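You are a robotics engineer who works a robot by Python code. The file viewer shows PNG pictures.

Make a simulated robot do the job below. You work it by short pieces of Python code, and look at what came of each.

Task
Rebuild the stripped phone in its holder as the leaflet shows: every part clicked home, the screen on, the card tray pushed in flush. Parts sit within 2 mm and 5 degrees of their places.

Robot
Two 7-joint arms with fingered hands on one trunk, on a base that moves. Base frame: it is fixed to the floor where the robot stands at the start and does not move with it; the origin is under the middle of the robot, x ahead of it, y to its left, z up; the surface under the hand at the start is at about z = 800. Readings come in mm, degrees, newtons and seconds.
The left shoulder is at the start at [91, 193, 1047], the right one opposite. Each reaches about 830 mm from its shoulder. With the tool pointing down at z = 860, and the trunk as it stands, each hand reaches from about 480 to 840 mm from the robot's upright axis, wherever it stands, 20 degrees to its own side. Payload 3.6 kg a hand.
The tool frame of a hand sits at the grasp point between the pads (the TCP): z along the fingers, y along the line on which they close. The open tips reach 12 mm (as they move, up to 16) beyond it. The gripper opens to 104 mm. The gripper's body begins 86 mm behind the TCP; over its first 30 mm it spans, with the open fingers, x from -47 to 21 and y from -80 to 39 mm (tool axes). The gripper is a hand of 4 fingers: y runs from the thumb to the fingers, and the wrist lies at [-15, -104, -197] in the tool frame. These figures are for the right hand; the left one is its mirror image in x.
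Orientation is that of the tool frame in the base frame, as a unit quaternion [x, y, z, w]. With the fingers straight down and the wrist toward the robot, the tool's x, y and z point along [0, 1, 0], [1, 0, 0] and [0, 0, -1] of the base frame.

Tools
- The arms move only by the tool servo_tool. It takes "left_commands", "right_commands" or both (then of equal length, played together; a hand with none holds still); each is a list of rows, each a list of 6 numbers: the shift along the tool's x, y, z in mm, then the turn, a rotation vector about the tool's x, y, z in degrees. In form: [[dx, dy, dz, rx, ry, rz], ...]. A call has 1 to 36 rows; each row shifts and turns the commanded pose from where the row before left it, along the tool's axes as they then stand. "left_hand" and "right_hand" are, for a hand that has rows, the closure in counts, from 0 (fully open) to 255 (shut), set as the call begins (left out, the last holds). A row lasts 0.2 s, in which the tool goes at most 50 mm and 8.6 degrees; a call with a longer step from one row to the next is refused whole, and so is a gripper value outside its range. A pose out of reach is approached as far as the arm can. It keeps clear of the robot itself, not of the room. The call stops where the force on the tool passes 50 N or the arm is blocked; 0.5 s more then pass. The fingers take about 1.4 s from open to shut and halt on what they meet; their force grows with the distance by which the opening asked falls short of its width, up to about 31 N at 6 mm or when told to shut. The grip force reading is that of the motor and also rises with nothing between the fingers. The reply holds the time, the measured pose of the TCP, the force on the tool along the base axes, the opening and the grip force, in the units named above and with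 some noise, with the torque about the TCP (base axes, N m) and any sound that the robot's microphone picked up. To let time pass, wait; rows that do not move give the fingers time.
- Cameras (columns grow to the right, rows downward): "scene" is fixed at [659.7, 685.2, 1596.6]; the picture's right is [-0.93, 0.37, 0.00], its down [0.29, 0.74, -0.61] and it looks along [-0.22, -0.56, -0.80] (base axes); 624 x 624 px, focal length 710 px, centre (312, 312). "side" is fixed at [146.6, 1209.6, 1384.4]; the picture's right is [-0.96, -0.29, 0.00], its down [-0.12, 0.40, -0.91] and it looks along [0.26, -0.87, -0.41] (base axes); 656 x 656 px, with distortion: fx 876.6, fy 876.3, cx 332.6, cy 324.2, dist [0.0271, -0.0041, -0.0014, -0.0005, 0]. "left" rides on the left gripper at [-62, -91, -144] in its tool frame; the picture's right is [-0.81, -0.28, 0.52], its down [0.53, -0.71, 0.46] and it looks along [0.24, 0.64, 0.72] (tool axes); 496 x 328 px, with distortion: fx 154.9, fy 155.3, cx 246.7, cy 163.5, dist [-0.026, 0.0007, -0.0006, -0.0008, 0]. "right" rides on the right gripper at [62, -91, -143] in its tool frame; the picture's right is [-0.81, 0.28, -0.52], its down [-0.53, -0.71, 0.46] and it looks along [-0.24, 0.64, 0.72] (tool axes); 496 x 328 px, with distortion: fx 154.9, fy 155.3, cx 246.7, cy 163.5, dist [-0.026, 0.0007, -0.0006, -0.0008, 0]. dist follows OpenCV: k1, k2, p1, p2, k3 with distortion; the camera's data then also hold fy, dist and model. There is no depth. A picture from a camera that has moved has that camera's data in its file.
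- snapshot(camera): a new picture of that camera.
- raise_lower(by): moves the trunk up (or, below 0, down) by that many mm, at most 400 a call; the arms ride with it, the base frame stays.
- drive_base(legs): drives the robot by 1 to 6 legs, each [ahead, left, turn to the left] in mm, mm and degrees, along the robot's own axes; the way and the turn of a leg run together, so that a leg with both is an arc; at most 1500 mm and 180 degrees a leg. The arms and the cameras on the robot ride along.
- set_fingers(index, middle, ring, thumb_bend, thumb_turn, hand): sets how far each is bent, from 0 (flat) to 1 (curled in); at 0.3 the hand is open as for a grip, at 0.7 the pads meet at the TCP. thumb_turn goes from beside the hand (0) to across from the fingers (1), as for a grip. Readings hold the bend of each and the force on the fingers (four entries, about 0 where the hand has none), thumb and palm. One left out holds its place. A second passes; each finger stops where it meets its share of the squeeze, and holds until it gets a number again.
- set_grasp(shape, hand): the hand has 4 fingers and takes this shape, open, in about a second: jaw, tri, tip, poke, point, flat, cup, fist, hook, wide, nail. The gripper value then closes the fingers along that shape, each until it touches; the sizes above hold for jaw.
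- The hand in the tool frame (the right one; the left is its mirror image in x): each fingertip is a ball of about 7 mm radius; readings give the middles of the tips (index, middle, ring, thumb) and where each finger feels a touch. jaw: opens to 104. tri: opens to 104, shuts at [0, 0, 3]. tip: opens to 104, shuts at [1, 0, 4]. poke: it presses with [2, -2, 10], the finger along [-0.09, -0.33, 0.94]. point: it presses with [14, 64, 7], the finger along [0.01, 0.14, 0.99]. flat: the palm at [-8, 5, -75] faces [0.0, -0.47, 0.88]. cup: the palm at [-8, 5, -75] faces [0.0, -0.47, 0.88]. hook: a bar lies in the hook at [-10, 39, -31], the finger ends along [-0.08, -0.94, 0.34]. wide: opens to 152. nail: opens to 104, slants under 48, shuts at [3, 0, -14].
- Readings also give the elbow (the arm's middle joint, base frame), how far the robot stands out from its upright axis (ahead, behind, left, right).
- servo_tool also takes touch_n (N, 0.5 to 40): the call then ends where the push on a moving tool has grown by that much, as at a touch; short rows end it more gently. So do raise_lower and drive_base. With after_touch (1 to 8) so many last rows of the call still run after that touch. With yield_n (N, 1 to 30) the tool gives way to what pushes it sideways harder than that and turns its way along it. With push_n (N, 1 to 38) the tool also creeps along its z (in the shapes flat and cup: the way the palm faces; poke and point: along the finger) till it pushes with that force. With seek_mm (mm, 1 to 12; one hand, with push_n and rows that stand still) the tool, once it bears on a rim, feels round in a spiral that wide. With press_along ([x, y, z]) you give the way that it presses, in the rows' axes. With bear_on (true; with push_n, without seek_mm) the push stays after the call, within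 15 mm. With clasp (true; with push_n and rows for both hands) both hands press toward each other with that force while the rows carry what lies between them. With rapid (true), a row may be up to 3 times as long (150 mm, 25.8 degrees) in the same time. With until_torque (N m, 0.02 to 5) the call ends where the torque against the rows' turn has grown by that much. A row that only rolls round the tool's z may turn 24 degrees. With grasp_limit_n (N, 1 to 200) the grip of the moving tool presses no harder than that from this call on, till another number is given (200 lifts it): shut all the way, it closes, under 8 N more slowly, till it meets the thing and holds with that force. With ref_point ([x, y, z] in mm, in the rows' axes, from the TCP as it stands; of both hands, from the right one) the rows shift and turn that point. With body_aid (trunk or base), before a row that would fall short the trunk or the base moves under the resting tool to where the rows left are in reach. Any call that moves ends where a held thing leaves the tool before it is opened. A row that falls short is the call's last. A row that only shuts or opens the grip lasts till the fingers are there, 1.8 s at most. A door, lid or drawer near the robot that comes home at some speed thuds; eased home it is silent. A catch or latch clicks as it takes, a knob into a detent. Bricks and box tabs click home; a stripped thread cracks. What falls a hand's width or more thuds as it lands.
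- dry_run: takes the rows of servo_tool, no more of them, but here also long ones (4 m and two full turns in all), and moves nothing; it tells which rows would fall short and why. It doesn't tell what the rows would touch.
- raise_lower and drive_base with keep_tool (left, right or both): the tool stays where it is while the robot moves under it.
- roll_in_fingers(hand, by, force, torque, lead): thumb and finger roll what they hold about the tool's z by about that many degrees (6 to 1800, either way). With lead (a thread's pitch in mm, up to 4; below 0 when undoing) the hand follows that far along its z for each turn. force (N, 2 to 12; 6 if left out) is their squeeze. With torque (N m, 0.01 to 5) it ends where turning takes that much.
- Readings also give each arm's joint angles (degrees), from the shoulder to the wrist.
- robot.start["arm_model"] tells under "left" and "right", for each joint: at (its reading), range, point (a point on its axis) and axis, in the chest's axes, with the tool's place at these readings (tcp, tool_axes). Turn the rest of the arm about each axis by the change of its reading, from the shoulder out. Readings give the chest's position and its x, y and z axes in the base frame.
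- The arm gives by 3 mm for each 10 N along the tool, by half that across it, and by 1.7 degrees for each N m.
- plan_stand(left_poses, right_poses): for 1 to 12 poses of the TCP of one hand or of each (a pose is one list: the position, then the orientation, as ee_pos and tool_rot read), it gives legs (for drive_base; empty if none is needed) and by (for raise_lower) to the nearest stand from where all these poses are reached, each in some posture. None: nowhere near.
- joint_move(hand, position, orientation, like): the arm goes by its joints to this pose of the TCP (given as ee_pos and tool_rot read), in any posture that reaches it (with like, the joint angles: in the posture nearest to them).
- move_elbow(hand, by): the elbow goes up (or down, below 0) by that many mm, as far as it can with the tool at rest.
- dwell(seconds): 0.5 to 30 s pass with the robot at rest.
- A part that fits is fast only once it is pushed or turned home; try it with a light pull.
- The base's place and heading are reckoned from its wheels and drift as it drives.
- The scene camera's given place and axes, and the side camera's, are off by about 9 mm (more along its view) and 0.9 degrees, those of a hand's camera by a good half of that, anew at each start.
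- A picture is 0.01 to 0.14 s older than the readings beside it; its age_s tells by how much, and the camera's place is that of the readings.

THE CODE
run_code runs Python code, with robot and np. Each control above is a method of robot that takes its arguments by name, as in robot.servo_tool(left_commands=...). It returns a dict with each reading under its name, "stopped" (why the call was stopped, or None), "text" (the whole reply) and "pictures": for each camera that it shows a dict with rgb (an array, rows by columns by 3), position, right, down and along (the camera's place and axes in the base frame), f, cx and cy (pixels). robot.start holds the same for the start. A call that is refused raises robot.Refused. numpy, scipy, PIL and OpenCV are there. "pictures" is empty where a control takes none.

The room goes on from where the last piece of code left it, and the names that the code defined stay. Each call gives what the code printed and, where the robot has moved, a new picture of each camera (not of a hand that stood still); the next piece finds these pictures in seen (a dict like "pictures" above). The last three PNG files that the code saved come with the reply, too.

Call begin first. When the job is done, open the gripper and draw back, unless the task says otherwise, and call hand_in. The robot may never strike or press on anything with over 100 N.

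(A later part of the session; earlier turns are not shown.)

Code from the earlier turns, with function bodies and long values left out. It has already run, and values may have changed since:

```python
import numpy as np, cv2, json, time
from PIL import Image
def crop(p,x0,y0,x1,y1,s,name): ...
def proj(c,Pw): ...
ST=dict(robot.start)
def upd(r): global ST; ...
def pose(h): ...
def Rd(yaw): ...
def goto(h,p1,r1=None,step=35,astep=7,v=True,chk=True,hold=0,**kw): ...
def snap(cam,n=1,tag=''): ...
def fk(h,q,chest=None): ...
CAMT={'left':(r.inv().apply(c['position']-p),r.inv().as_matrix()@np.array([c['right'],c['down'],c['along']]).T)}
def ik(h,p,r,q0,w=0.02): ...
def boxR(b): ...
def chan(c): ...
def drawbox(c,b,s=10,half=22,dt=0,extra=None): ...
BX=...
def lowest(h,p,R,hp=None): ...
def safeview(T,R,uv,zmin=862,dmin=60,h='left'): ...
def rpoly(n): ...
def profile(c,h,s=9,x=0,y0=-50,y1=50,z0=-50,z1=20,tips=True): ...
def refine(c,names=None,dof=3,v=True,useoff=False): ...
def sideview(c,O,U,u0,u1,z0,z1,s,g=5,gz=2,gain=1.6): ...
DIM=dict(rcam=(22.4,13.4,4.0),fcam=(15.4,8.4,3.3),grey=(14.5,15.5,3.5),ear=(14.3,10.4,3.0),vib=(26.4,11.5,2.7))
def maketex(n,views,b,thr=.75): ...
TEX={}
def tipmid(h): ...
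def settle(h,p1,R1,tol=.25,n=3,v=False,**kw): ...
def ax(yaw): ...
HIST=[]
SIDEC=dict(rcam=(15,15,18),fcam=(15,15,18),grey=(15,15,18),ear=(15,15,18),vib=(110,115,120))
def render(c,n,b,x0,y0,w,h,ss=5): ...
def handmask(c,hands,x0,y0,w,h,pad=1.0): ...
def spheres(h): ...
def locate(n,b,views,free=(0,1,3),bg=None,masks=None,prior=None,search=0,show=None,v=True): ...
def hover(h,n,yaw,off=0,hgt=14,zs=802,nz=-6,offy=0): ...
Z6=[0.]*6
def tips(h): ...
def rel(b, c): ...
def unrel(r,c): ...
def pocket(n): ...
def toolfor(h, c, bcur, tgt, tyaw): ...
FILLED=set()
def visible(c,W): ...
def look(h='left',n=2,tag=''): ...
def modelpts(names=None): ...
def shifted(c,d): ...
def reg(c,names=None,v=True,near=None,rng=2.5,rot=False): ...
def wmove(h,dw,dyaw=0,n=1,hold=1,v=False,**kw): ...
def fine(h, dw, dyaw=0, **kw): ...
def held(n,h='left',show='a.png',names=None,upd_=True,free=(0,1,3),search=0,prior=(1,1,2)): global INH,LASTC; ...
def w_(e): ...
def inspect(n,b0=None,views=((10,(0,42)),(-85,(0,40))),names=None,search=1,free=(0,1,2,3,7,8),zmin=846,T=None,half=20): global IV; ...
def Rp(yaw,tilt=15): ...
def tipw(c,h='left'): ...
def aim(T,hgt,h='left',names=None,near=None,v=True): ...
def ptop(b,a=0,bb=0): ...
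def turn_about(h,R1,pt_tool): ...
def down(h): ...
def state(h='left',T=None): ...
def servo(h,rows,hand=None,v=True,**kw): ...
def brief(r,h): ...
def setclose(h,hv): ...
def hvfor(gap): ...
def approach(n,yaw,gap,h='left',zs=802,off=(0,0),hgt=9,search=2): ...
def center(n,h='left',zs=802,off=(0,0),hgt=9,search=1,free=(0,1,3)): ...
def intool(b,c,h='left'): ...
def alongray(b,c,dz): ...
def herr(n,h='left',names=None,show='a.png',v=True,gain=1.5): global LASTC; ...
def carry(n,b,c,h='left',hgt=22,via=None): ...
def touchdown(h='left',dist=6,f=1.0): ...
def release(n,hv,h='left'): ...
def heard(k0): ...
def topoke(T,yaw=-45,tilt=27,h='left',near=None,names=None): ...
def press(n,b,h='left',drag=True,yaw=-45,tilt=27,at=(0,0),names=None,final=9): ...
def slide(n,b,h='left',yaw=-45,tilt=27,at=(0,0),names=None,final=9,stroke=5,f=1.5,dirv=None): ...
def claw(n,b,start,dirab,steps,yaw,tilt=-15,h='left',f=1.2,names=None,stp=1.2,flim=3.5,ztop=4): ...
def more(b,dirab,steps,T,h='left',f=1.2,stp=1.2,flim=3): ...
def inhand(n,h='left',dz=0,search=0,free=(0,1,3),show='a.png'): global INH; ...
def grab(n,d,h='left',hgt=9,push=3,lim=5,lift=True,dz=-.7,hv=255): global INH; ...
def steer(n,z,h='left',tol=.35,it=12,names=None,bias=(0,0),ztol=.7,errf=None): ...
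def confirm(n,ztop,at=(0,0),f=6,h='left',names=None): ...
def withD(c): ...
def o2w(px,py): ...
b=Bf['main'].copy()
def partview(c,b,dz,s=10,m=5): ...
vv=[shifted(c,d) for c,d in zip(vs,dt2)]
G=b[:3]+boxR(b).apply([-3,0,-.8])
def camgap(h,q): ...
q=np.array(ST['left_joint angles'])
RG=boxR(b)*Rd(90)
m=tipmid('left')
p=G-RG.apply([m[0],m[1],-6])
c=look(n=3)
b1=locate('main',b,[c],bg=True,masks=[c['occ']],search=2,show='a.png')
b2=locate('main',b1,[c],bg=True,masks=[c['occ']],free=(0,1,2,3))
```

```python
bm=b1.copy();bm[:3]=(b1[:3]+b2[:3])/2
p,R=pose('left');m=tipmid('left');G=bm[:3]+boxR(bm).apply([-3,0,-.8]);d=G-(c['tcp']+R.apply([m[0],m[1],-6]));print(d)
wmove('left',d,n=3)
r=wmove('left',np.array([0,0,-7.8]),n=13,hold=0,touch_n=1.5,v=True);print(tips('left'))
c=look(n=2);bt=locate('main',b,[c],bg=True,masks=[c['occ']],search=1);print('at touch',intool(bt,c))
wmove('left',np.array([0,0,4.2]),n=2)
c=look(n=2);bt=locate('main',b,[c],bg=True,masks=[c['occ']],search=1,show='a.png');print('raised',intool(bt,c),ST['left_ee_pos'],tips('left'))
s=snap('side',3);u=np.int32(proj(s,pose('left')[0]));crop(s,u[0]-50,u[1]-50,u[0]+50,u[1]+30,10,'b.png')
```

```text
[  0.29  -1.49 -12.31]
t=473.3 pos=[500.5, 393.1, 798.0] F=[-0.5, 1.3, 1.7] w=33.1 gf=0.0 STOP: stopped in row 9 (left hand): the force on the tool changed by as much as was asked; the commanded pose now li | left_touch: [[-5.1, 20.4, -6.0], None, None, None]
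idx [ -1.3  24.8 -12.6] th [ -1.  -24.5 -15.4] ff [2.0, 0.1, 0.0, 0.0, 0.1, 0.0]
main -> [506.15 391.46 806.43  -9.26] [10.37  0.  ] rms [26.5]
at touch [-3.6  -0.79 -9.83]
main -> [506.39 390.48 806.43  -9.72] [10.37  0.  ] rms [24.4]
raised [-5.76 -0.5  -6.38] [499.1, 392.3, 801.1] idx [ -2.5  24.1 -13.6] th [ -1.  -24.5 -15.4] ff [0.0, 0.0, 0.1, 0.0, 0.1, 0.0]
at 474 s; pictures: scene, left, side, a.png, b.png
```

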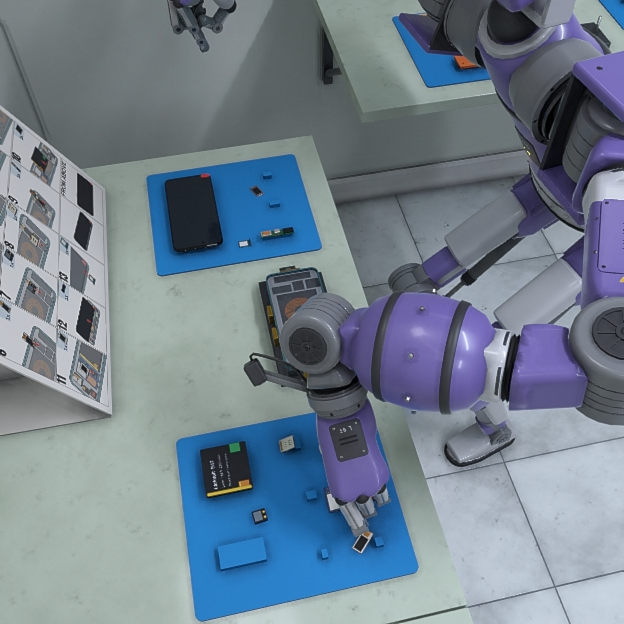

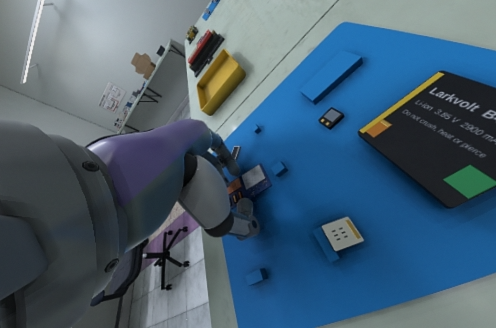

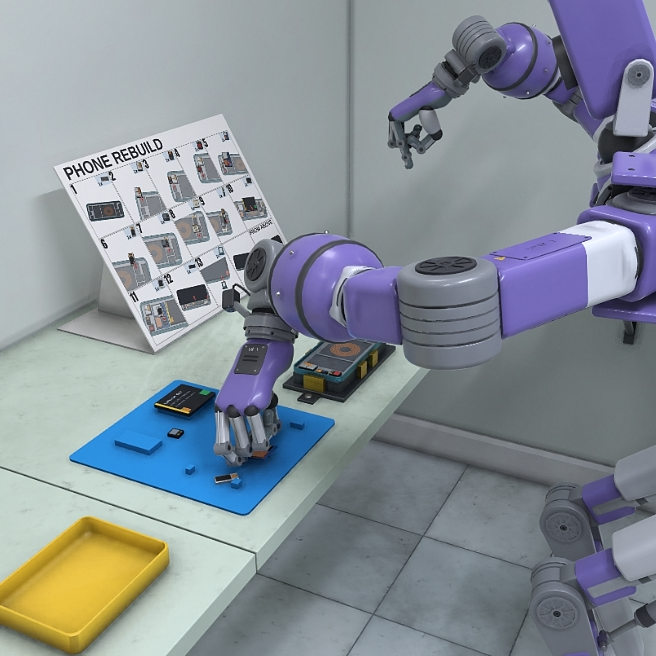

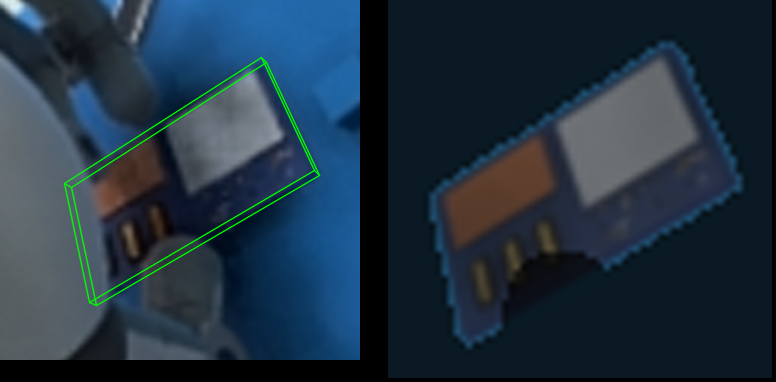

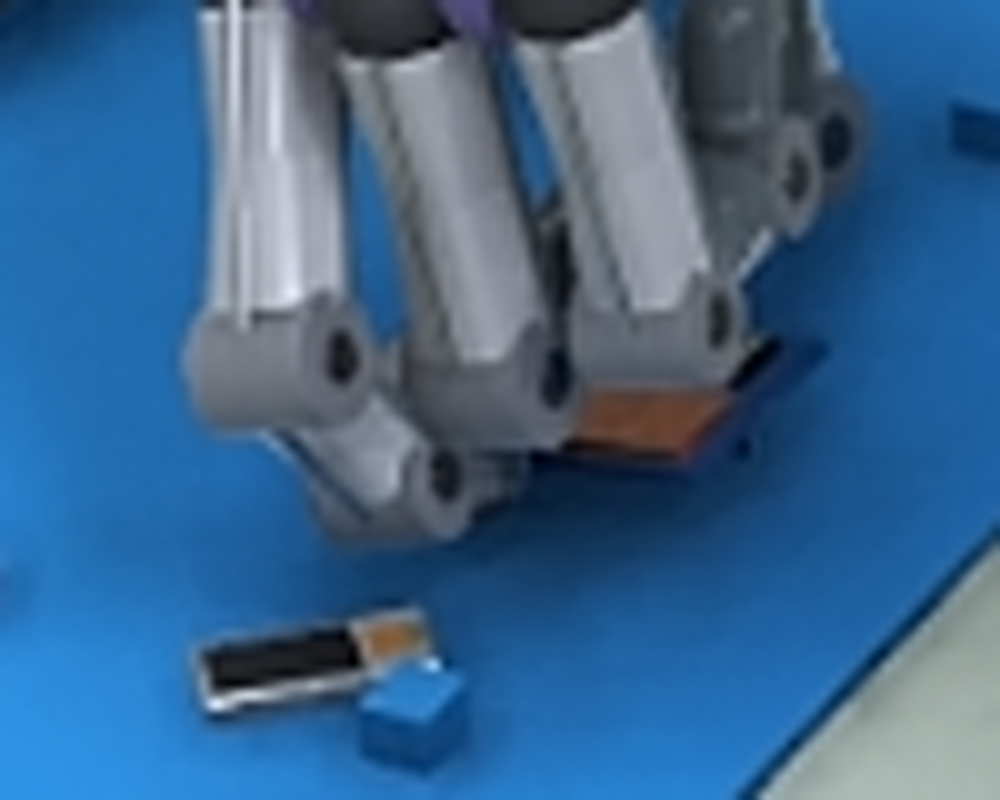

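```python
fine('left',[0,0,-.9])
c=look(n=2);bt=locate('main',b,[c],bg=True,masks=[c['occ']]);print('before',intool(bt,c))
servo('left',[Z6]*6,hand=255,grasp_limit_n=4.5);print(tips('left'))
c=look(n=3);bt=locate('main',bt,[c],bg=True,masks=[c['occ']],search=1,show='a.png');print('closed',intool(bt,c));INH=rel(bt,c)
```

```text
main -> [507.16 391.37 806.43  -9.68] [10.37  0.  ] rms [23.7]
before [-4.45 -0.2  -6.79]
t=476.8 pos=[501.0, 392.6, 801.0] F=[0.2, 0.6, 1.4] w=28.0 gf=4.5 meanF=[-0.01, 0.15, 0.54] | left_touch: [[-0.6, 15.7, -10.0], None, None, [-0.4, -16.3, -10.8]]
idx [ -1.6  21.7 -14. ] th [ -1.3 -21.7 -14.5] ff [4.3, 0.0, 0.0, 0.0, 4.1, 0.0]
main -> [507.16 391.59 806.43  -9.36] [10.37  0.  ] rms [23.2]
closed [-4.44  0.01 -6.28]
at 477 s; pictures: scene, left, side, a.png
```

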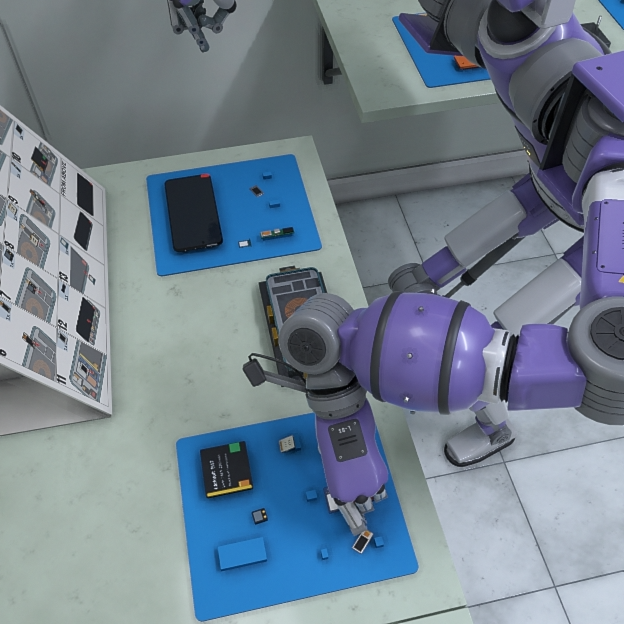

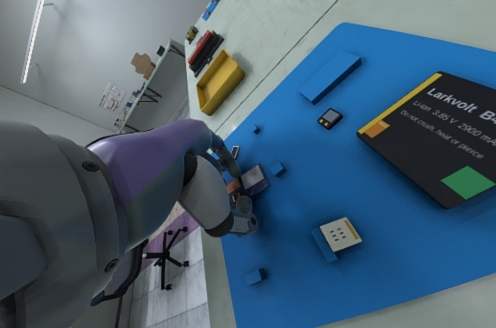

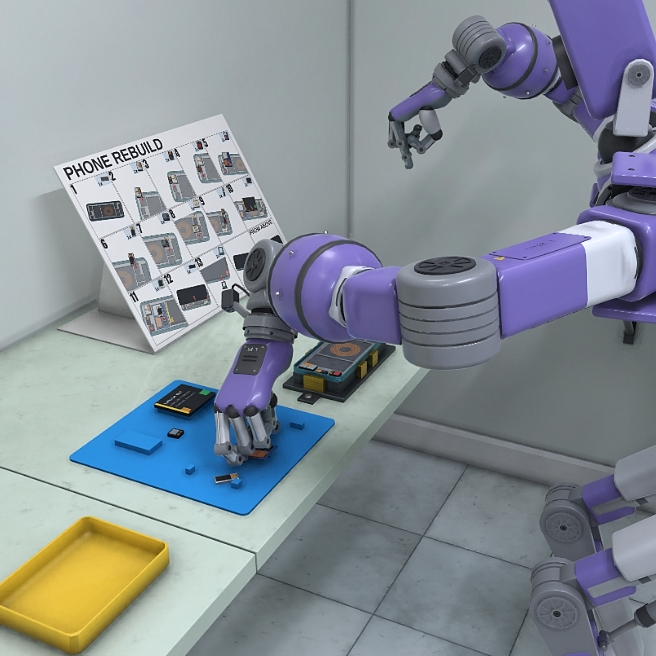

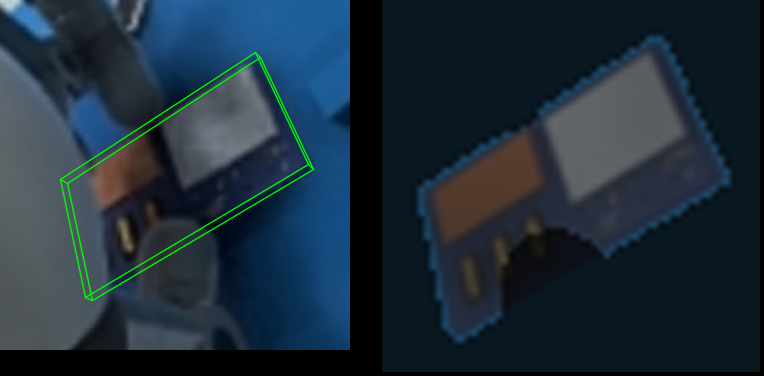

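```python
BODYM={'left':np.array([[0,115],[150,122],[200,115],[215,135],[222,160],[229,180],[233,205],[240,215],[222,240],[200,232],[178,205],[130,255],[85,328],[0,328]],np.int32)}
BODYM['right']=(BODYM['left']*[-1,1]+[495,0]).astype(np.int32)
_hm=handmask
def handmask(c,hands,x0,y0,w,h,pad=1.0):
    m=_hm(c,hands,x0,y0,w,h,pad);M=np.zeros(c['rgb'].shape[:2],np.uint8)
    if c['cam'] in BODYM: cv2.fillPoly(M,[BODYM[c['cam']]],1)
    return m&(M[y0:y0+h,x0:x0+w]==0)
wmove('left',np.array([0,0,8.]),n=3,hold=0);wmove('left',np.array([0,0,32.]),n=4,v=True);print(tips('left'))
b,c=inhand('main')
goto('left',[530,330,865],Rd(81),step=20,astep=3,v=False)
goto('left',[570,150,860],Rd(81),step=25,v=False);goto('left',[570,150,830],Rd(81),step=15,hold=1)
b,c=inhand('main');b6=locate('main',b,[c],bg=True,masks=[c['occ']],free=(0,1,2,3,7,8),show='a.png');print(intool(b6,c))
s=snap('side',3);u=np.int32(proj(s,pose('left')[0]));crop(s,u[0]-50,u[1]-50,u[0]+50,u[1]+30,10,'b.png')
```

```text
t=478.9 pos=[499.4, 390.5, 840.9] F=[-0.2, -0.3, 0.2] w=27.6 gf=4.5 | left_touch: [[0.6, 16.3, -9.9], None, None, [-1.7, -15.7, -9.9]]
idx [ -1.6  21.7 -14. ] th [ -1.3 -21.7 -14.5] ff [3.6, 0.1, 0.0, 0.0, 3.9, 0.0]
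main -> [505.53 389.7  845.79 -10.37] [10.39 -0.  ] rms [22.3]
in hand [-4.38 -0.35 -6.3 ] yaw rel -90.7 tips mid [ -1.45   0.   -14.25]
t=483.1 pos=[568.3, 151.8, 830.5] F=[0.6, -1.0, -0.4] w=27.6 gf=4.2 | left_touch: [[0.2, 15.8, -9.3], None, None, [-2.5, -15.4, -9.7]]
main -> [572.84 149.66 836.91  -9.57] [0.02 0.16] rms [20.6]
in hand [-4.64 -0.92 -6.25] yaw rel -90.8 tips mid [ -1.45   0.   -14.25]
main -> [571.98 150.94 835.78  -7.07] [ 7.36 -3.12] rms [18.8]
[-3.58  0.21 -5.12]
at 483 s; pictures: scene, left, side, a.png, b.png
```

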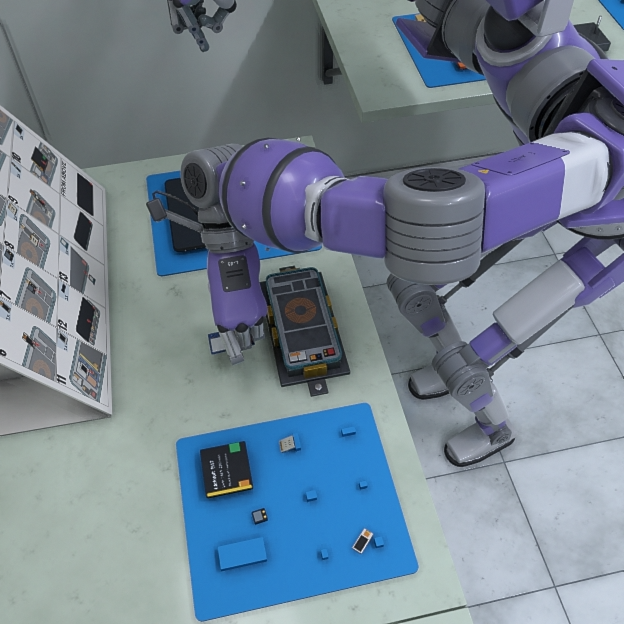

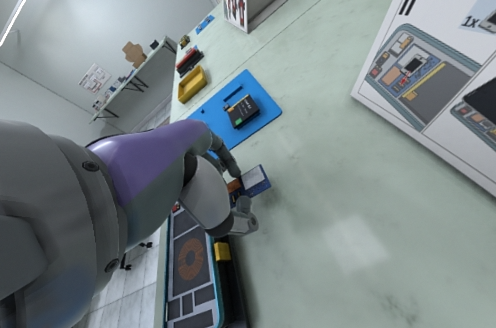

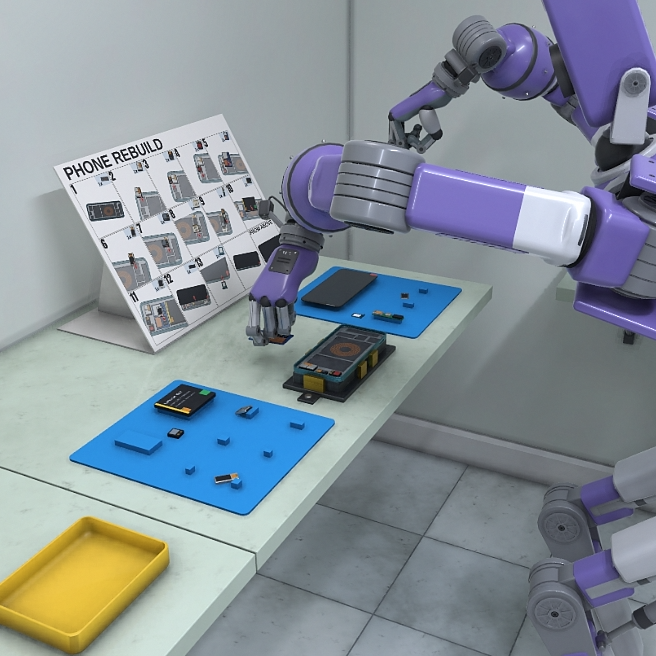

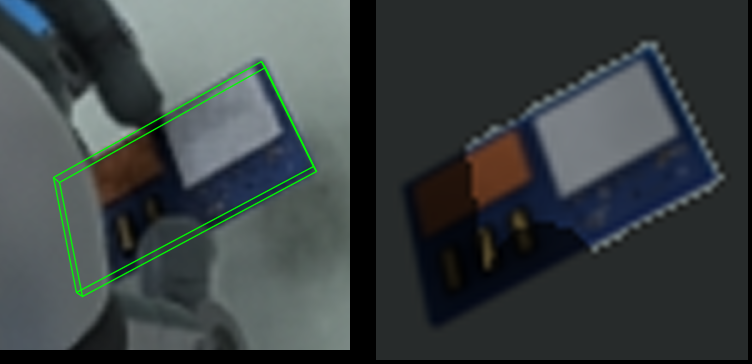

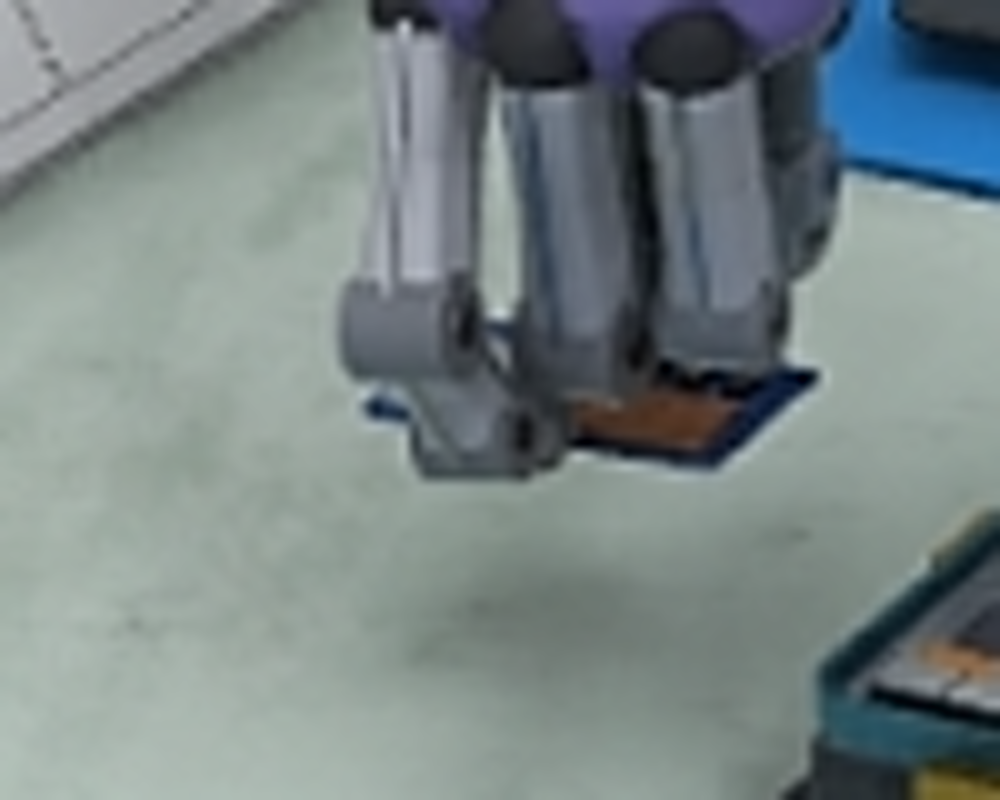

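```python
carry('main',b,c)
steer('main',6,it=2,bias=(.3,.3))
touchdown(dist=7.2);e,ey,b=herr('main')
```

```text
to [470.59 179.55 841.26] [81.83 -0.02 -0.23]
t=486.4 pos=[470.3, 180.6, 841.8] F=[0.0, 0.2, -0.8] w=27.5 gf=4.1 | left_touch: [[-0.4, 15.2, -9.1], None, None, [-1.8, -17.5, -10.1]]
idx [ -2.7  20.4 -15. ] th [ -3.2 -21.2 -14.8] ff [3.2, 0.1, 0.0, 0.0, 3.4, 0.0]
steer [[-1.3, 0.9, 15.4], [0.2, 0.3, 0.4], [0.1, 0.3, 0.0]] final [0.43 0.61 6.04] -0.11
t=491.5 pos=[473.2, 178.2, 821.1] F=[-0.4, -0.4, 0.8] w=26.0 gf=5.0 STOP: stopped in row 11 (left hand): the force on the tool changed by as much as was asked; the commanded pose now l | left_touch: [[-0.8, 17.0, -9.1], None, None, [0.2, -17.0, -7.7]]
idx [ -3.   20.2 -12.7] th [ -2.1 -22.3 -14.6] ff [4.4, 0.2, 0.1, 0.1, 4.0, 0.0]
main err a,b,z [ 0.64 -0.4   1.67] yaw -0.09 tilt [0.03 0.29]
at 491 s; pictures: scene, left, side, a.png
```

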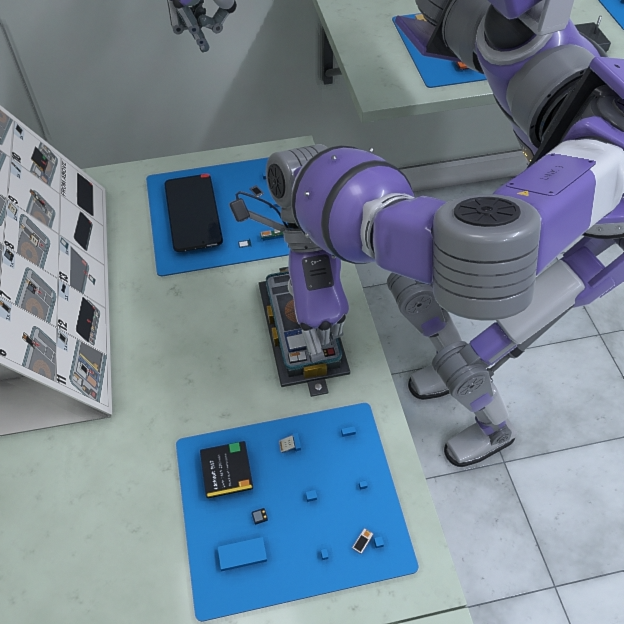

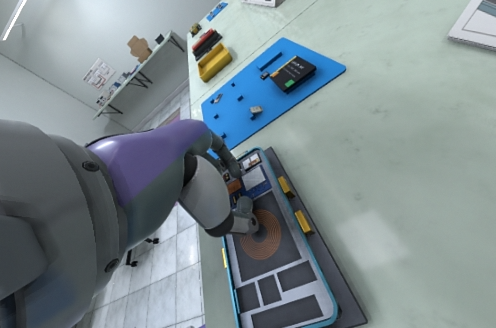

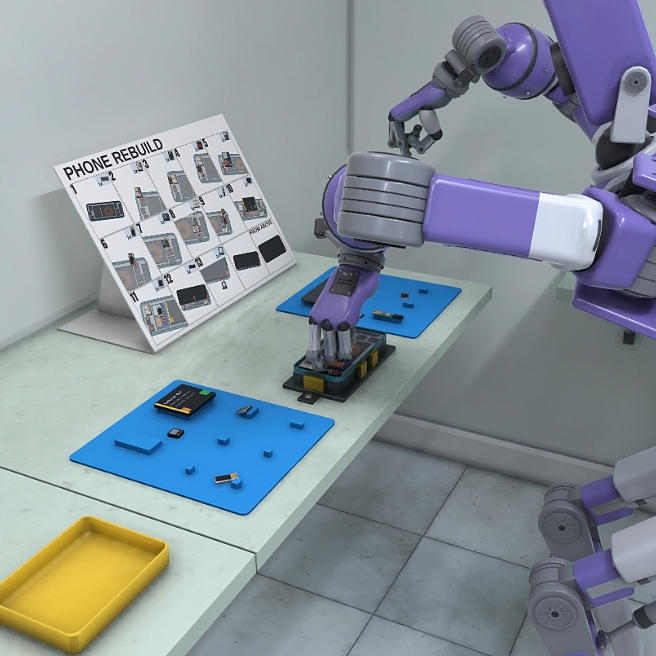

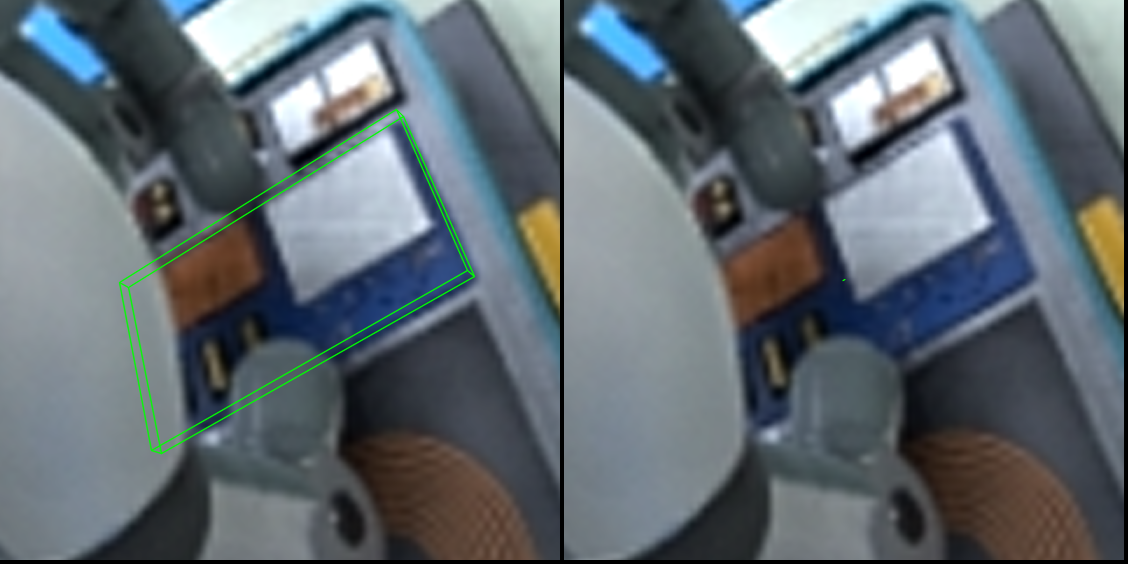

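```python
import inspect as _insp
FILLED.add('main')
e,ey,b=herr('main');print(tips('left'),ST['left_wrist_force'],ST['left_width'])
Image.fromarray(LASTC['rgb']).resize((992,656),Image.BICUBIC).save('b.png')
```

```text
main err a,b,z [ 0.6  -0.42  1.46] yaw -0.09 tilt [0.03 0.29]
idx [ -3.   20.2 -12.7] th [ -2.1 -22.3 -14.6] ff [4.4, 0.2, 0.1, 0.1, 4.0, 0.0] [-0.4, -0.4, 0.8] 26.0
at 491 s; pictures: a.png, b.png
```

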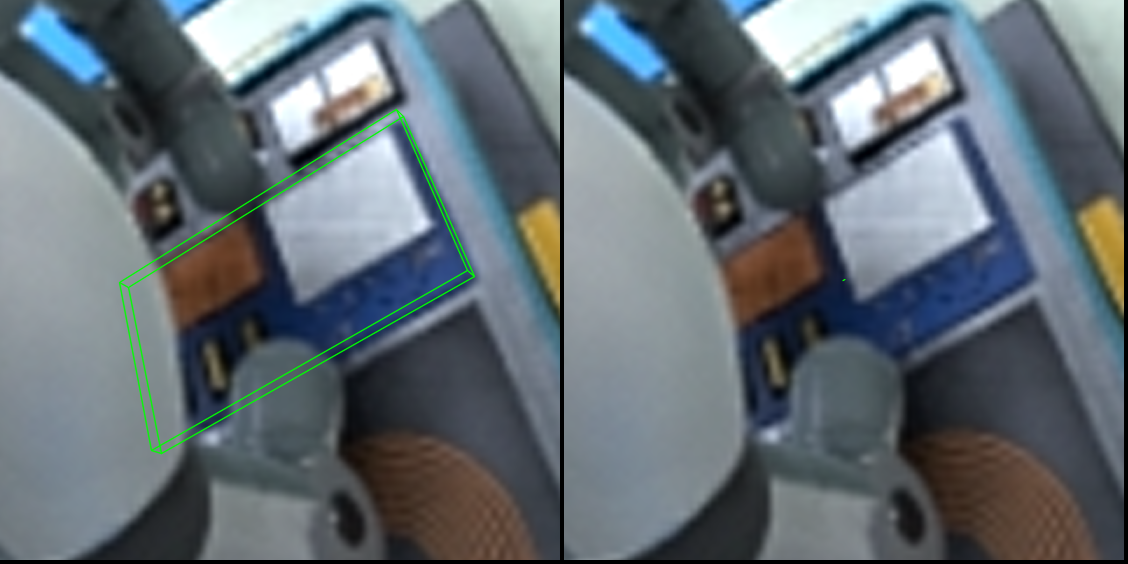

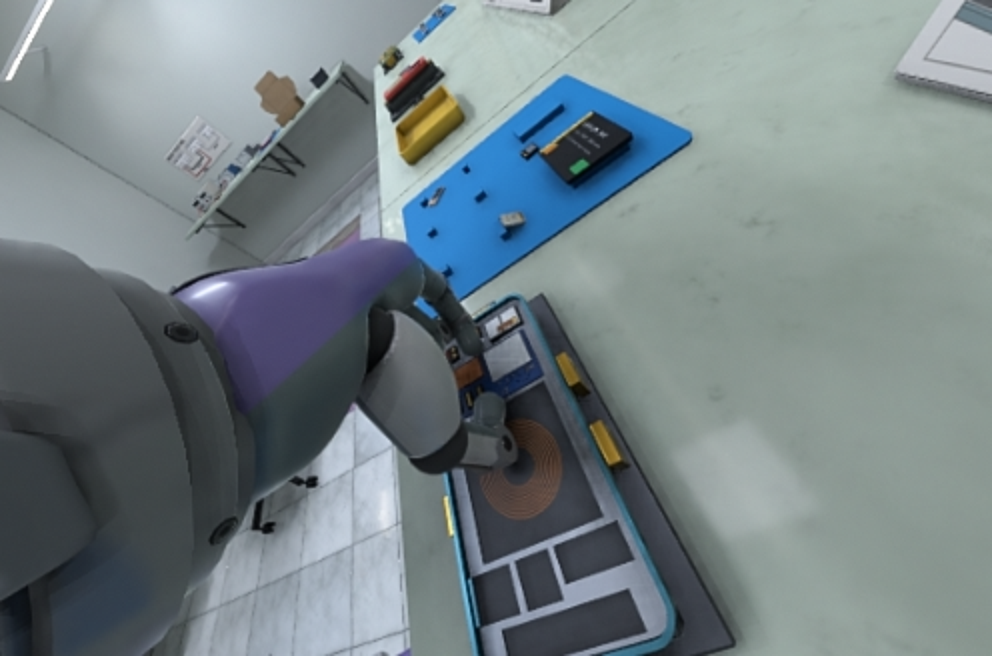

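```python
k0=len(HIST)
fine('left',w_([-0.2,0.7,0.6]))
e,ey,b=herr('main')
touchdown('left',2.4,0.8)
e,ey,b=herr('main')
print(ST['left_width'])
```

```text
main err a,b,z [0.67 0.99 2.08] yaw -0.09 tilt [0.04 0.3 ]
t=493.5 pos=[472.2, 178.7, 821.6] F=[-0.6, -0.6, 0.2] w=25.9 gf=4.5 STOP: stopped in row 3 (left hand): the force on the tool changed by as much as was asked; the commanded pose now li | left_touch: [[0.1, 16.2, -9.0], None, None, [-0.3, -16.2, -8.2]]
idx [ -3.   20.2 -12.7] th [ -3.1 -22.  -14.5] ff [5.2, 0.0, 0.0, 0.0, 5.2, 0.0]
main err a,b,z [0.68 0.9  2.18] yaw -0.1 tilt [0.03 0.3 ]
25.9
at 493 s; pictures: scene, side, a.png
```

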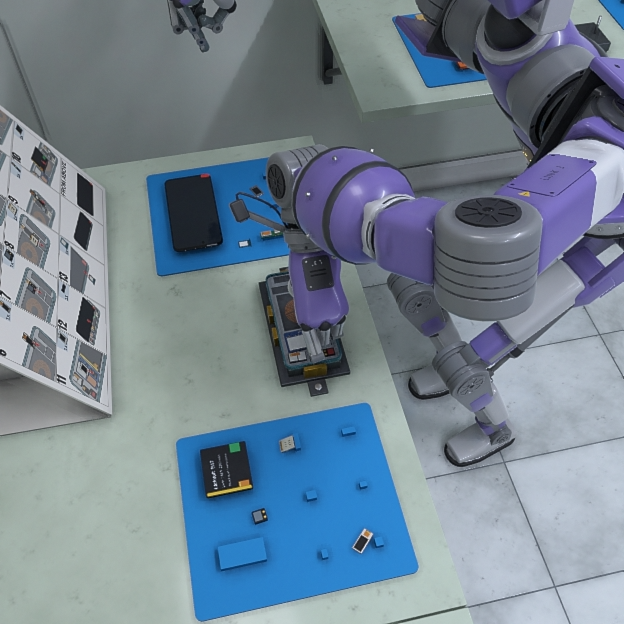

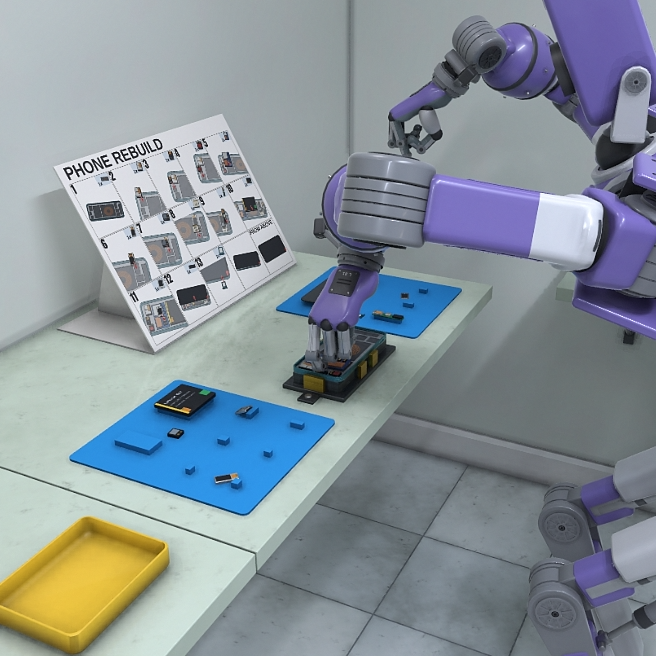

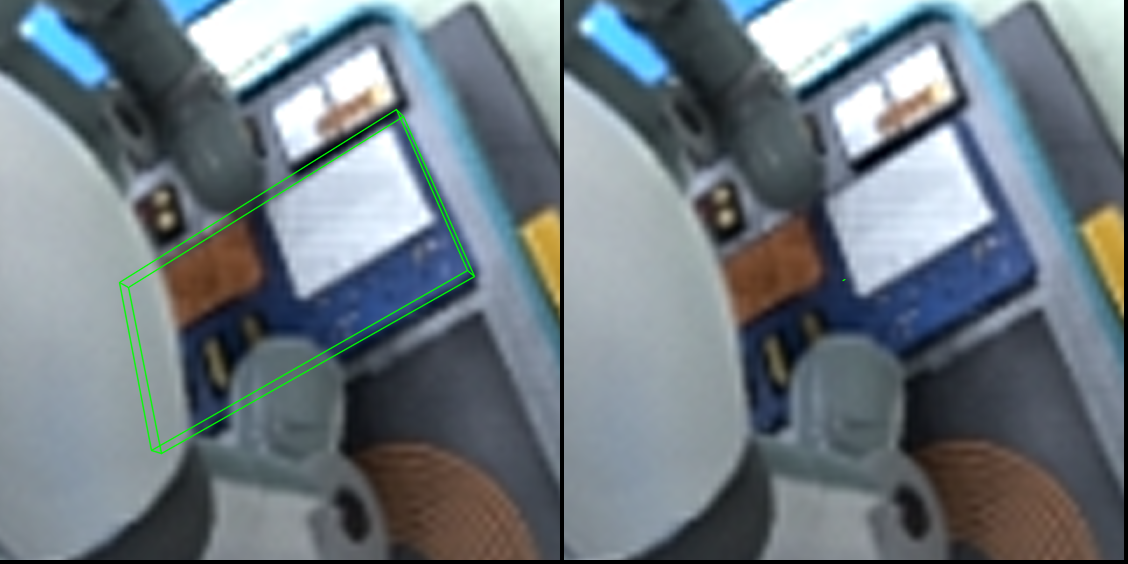

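```python
e,ey,b=steer('main',2.0,bias=(.3,.3),it=6,tol=.3)
print(tips('left'),ST['left_width'],ST['left_wrist_force'])
if np.hypot(e[0]-.3,e[1]-.3)<.45:
    k0=len(HIST);release('main',hvfor(40));print(heard(k0))
    b=inspect('main',views=((0,(0,42)),(-85,(0,40))),half=35)
```

```text
steer [[0.4, 0.6, 0.2], [-0.6, -0.0, -0.1], [0.3, -0.3, 0.0], [0.5, 0.4, -0.0], [0.3, -0.8, -0.4], [-0.6, 0.3, -0.2], [-0.7, 0.4, 0.4]] final [-0.41  0.67  2.39] -0.1
idx [ -2.   20.3 -13.9] th [ -2.8 -21.9 -13.5] ff [4.7, 0.0, 0.0, 0.1, 4.9, 0.1] 26.0 [0.1, -0.3, -0.5]
at 499 s; pictures: scene, side, a.png
```

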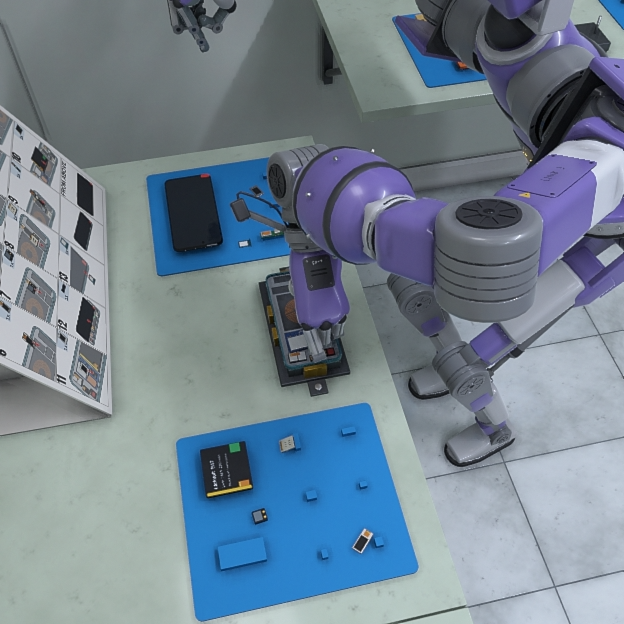

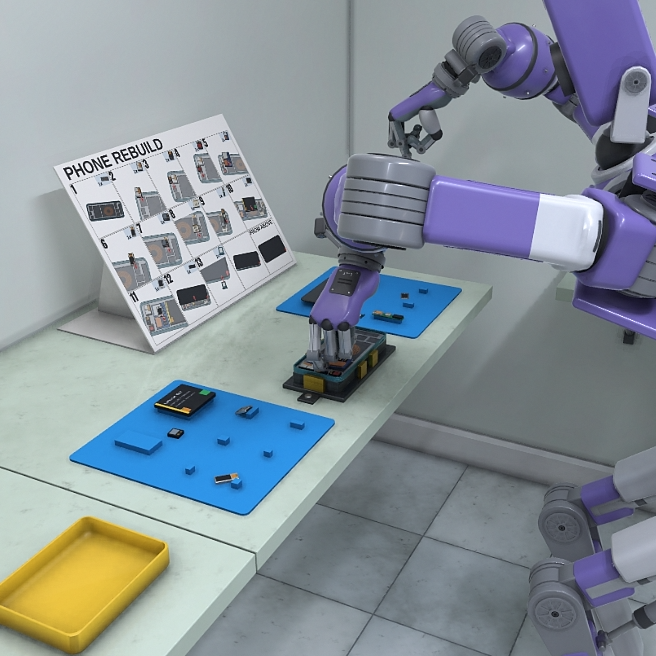

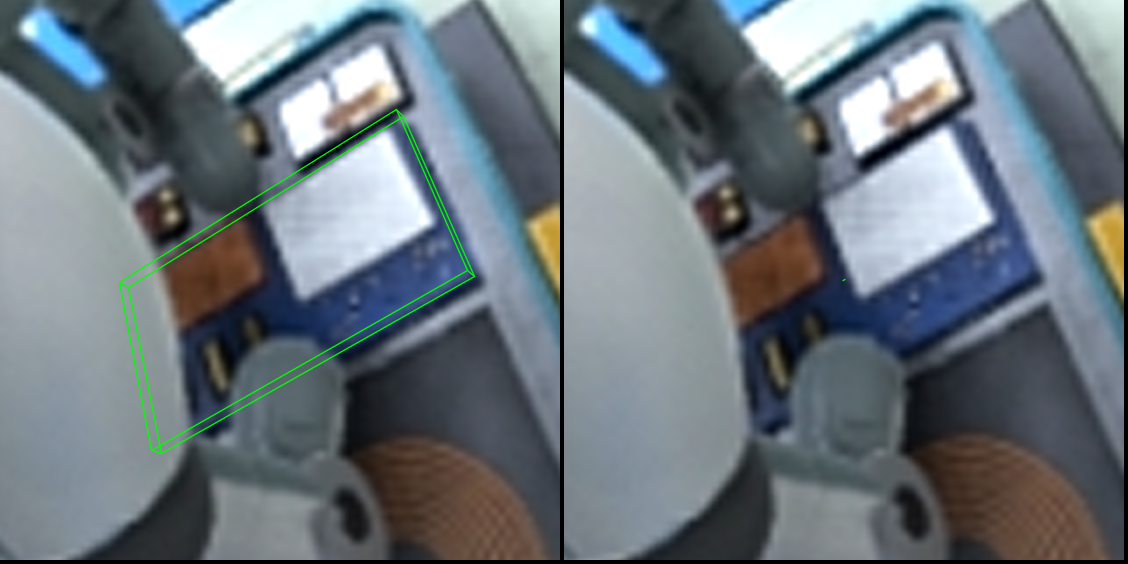

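```python
e,ey,b=steer('main',1.9,bias=(.3,.25),it=14,tol=.27)
print(tips('left'),ST['left_width'],ST['left_wrist_force'])
if np.hypot(e[0]-.3,e[1]-.25)<.5:
    k0=len(HIST);release('main',hvfor(40));print(heard(k0))
    b=inspect('main',views=((0,(0,42)),(-85,(0,40))),half=35)
```

```text
steer [[-0.7, 0.4, 0.5], [-0.5, 0.4, -0.3], [-0.2, 0.5, -0.3], [-0.3, -0.1, -0.7], [0.3, 0.2, -0.4]] final [0.57 0.44 1.49] -0.11
idx [ -2.   20.3 -13.9] th [ -1.7 -22.5 -14.4] ff [5.1, 0.0, 0.0, 0.0, 4.8, 0.0] 26.5 [-0.5, 0.3, 1.0]
t=504.5 pos=[473.6, 177.2, 820.9] F=[0.5, -0.6, 0.9] w=32.3 gf=0.0 meanF=[-0.38, -0.45, 0.39] | left_touch: [[-4.0, 26.7, -8.2], None, None, None]
idx [ -2.2  22.8 -13.4] th [ -1.3 -25.1 -13.5] ff [1.8, 0.0, 0.1, 0.1, 0.0, 0.0]
[]
reg n 71 of 71 shift [-0.03 -0.32  0.56] med 0.03
reg n 325 of 325 shift [-0.5  -1.71  0.76] med 0.04
main in phone: err a,b,z [ 0.49 -0.55 -1.56] yaw 0.22 pitch,roll [ 0.01 -0.41]
at 514 s; pictures: scene, left, side, a.png, b.png
```

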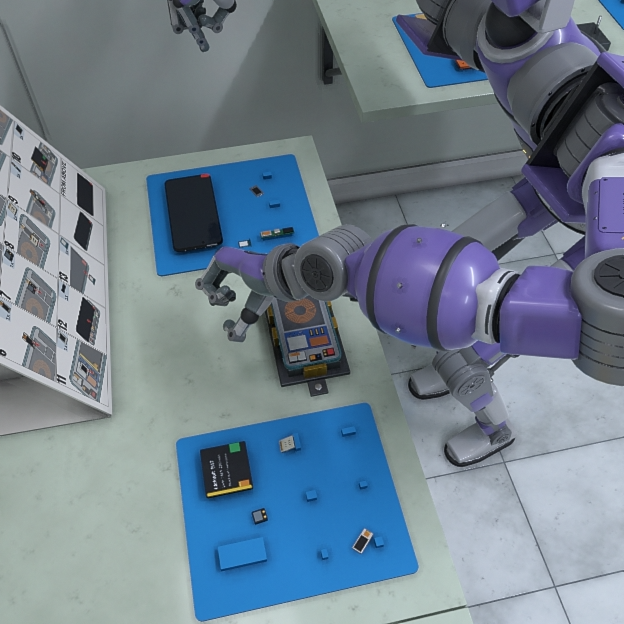

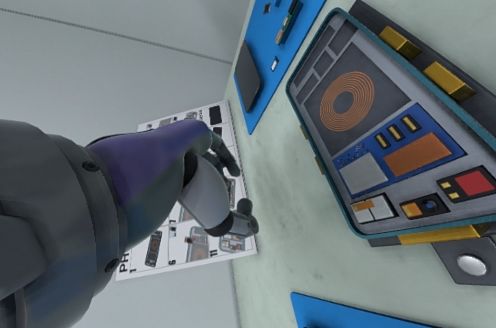

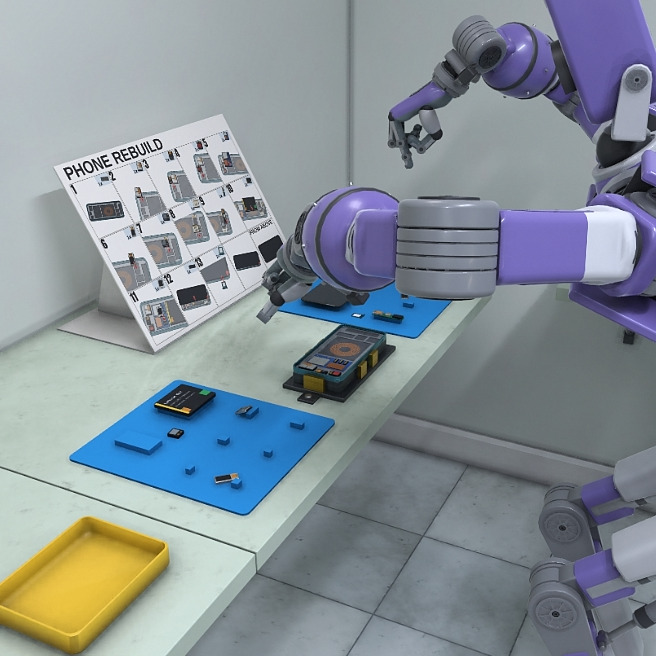

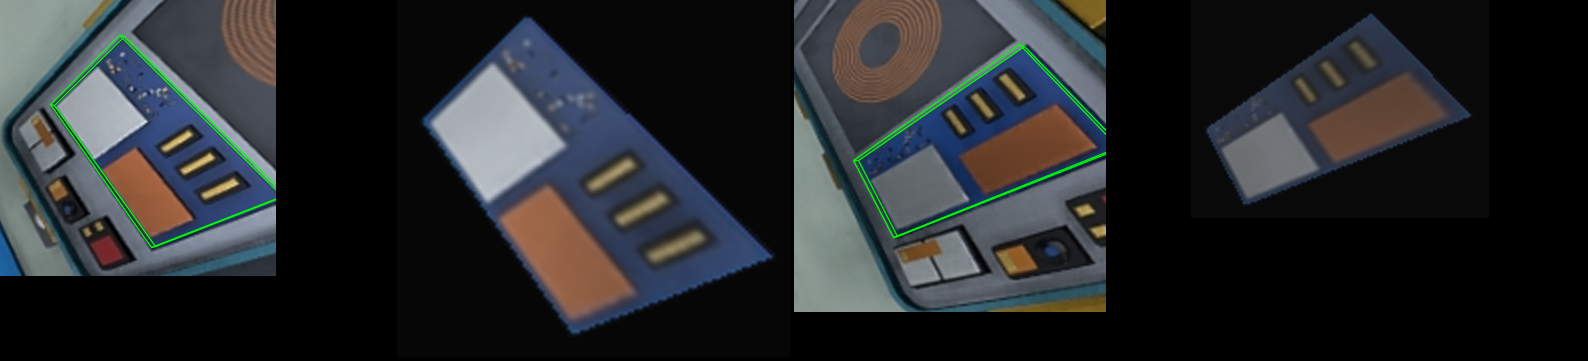

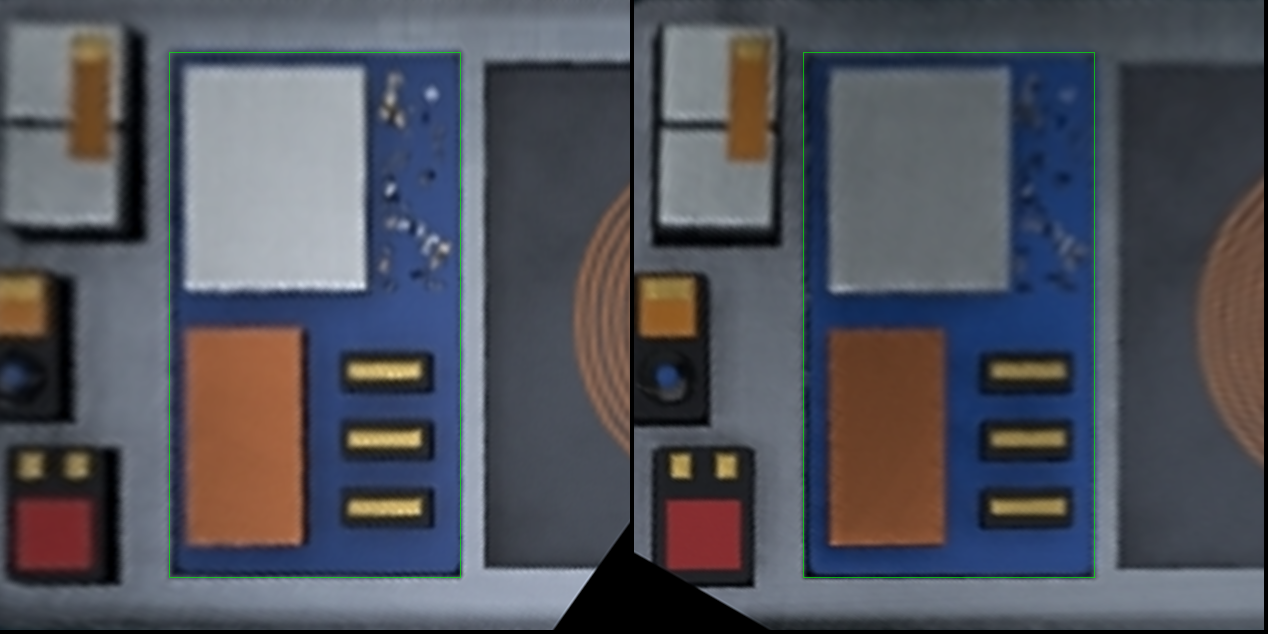

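```python
bmain=b.copy()
hh=press('main',b,drag=False,final=8)
print(hh)
```

```text
t=521.9 pos=[475.7, 180.4, 836.9] F=[-0.6, 0.9, 0.7] w=0.1 gf=0.0 STOP: stopped in row 8 (left hand): the force on the tool changed by as much as was asked; the commanded pose now li | left_touch: [[-1.3, -1.3, 8.5], None, None, None]
   tip [-1.21  0.03  1.26] F [-0.73  0.79  0.7 ] 0.9 [[-1.3, -1.3, 8.5], None, None, None]
t=523.0 pos=[475.8, 180.3, 836.6] F=[-0.4, -0.4, 1.3] w=0.1 gf=0.0 meanF=[-0.12, -0.08, 1.79] | left_touch: [[-1.8, -2.3, 8.9], None, None, None]
   tip [-0.55  0.22 -0.47] F [-0.33 -0.46  1.3 ] 1.7 [[-1.8, -2.3, 8.9], None, None, None]
t=524.5 pos=[473.7, 179.9, 836.3] F=[0.2, 1.3, 5.9] w=0.1 gf=0.0 meanF=[-0.53, 1.28, 4.61] | left_touch: [[-4.4, 3.3, 11.3], None, None, None] | heard: snap
   tip [-0.77 -0.14  0.03] F [-0.01  1.32  5.9 ] 5.7 [[-4.4, 3.3, 11.3], None, None, None]
t=526.1 pos=[475.1, 178.7, 836.9] F=[0.1, -1.2, 8.5] w=0.1 gf=0.0 meanF=[-0.64, 1.12, 7.19] | left_touch: [[-4.5, 4.4, 9.9], None, None, None]
HEARD [(524.5, 'snap')]
[(524.5, 'snap')]
at 528 s; pictures: scene, left, side
```

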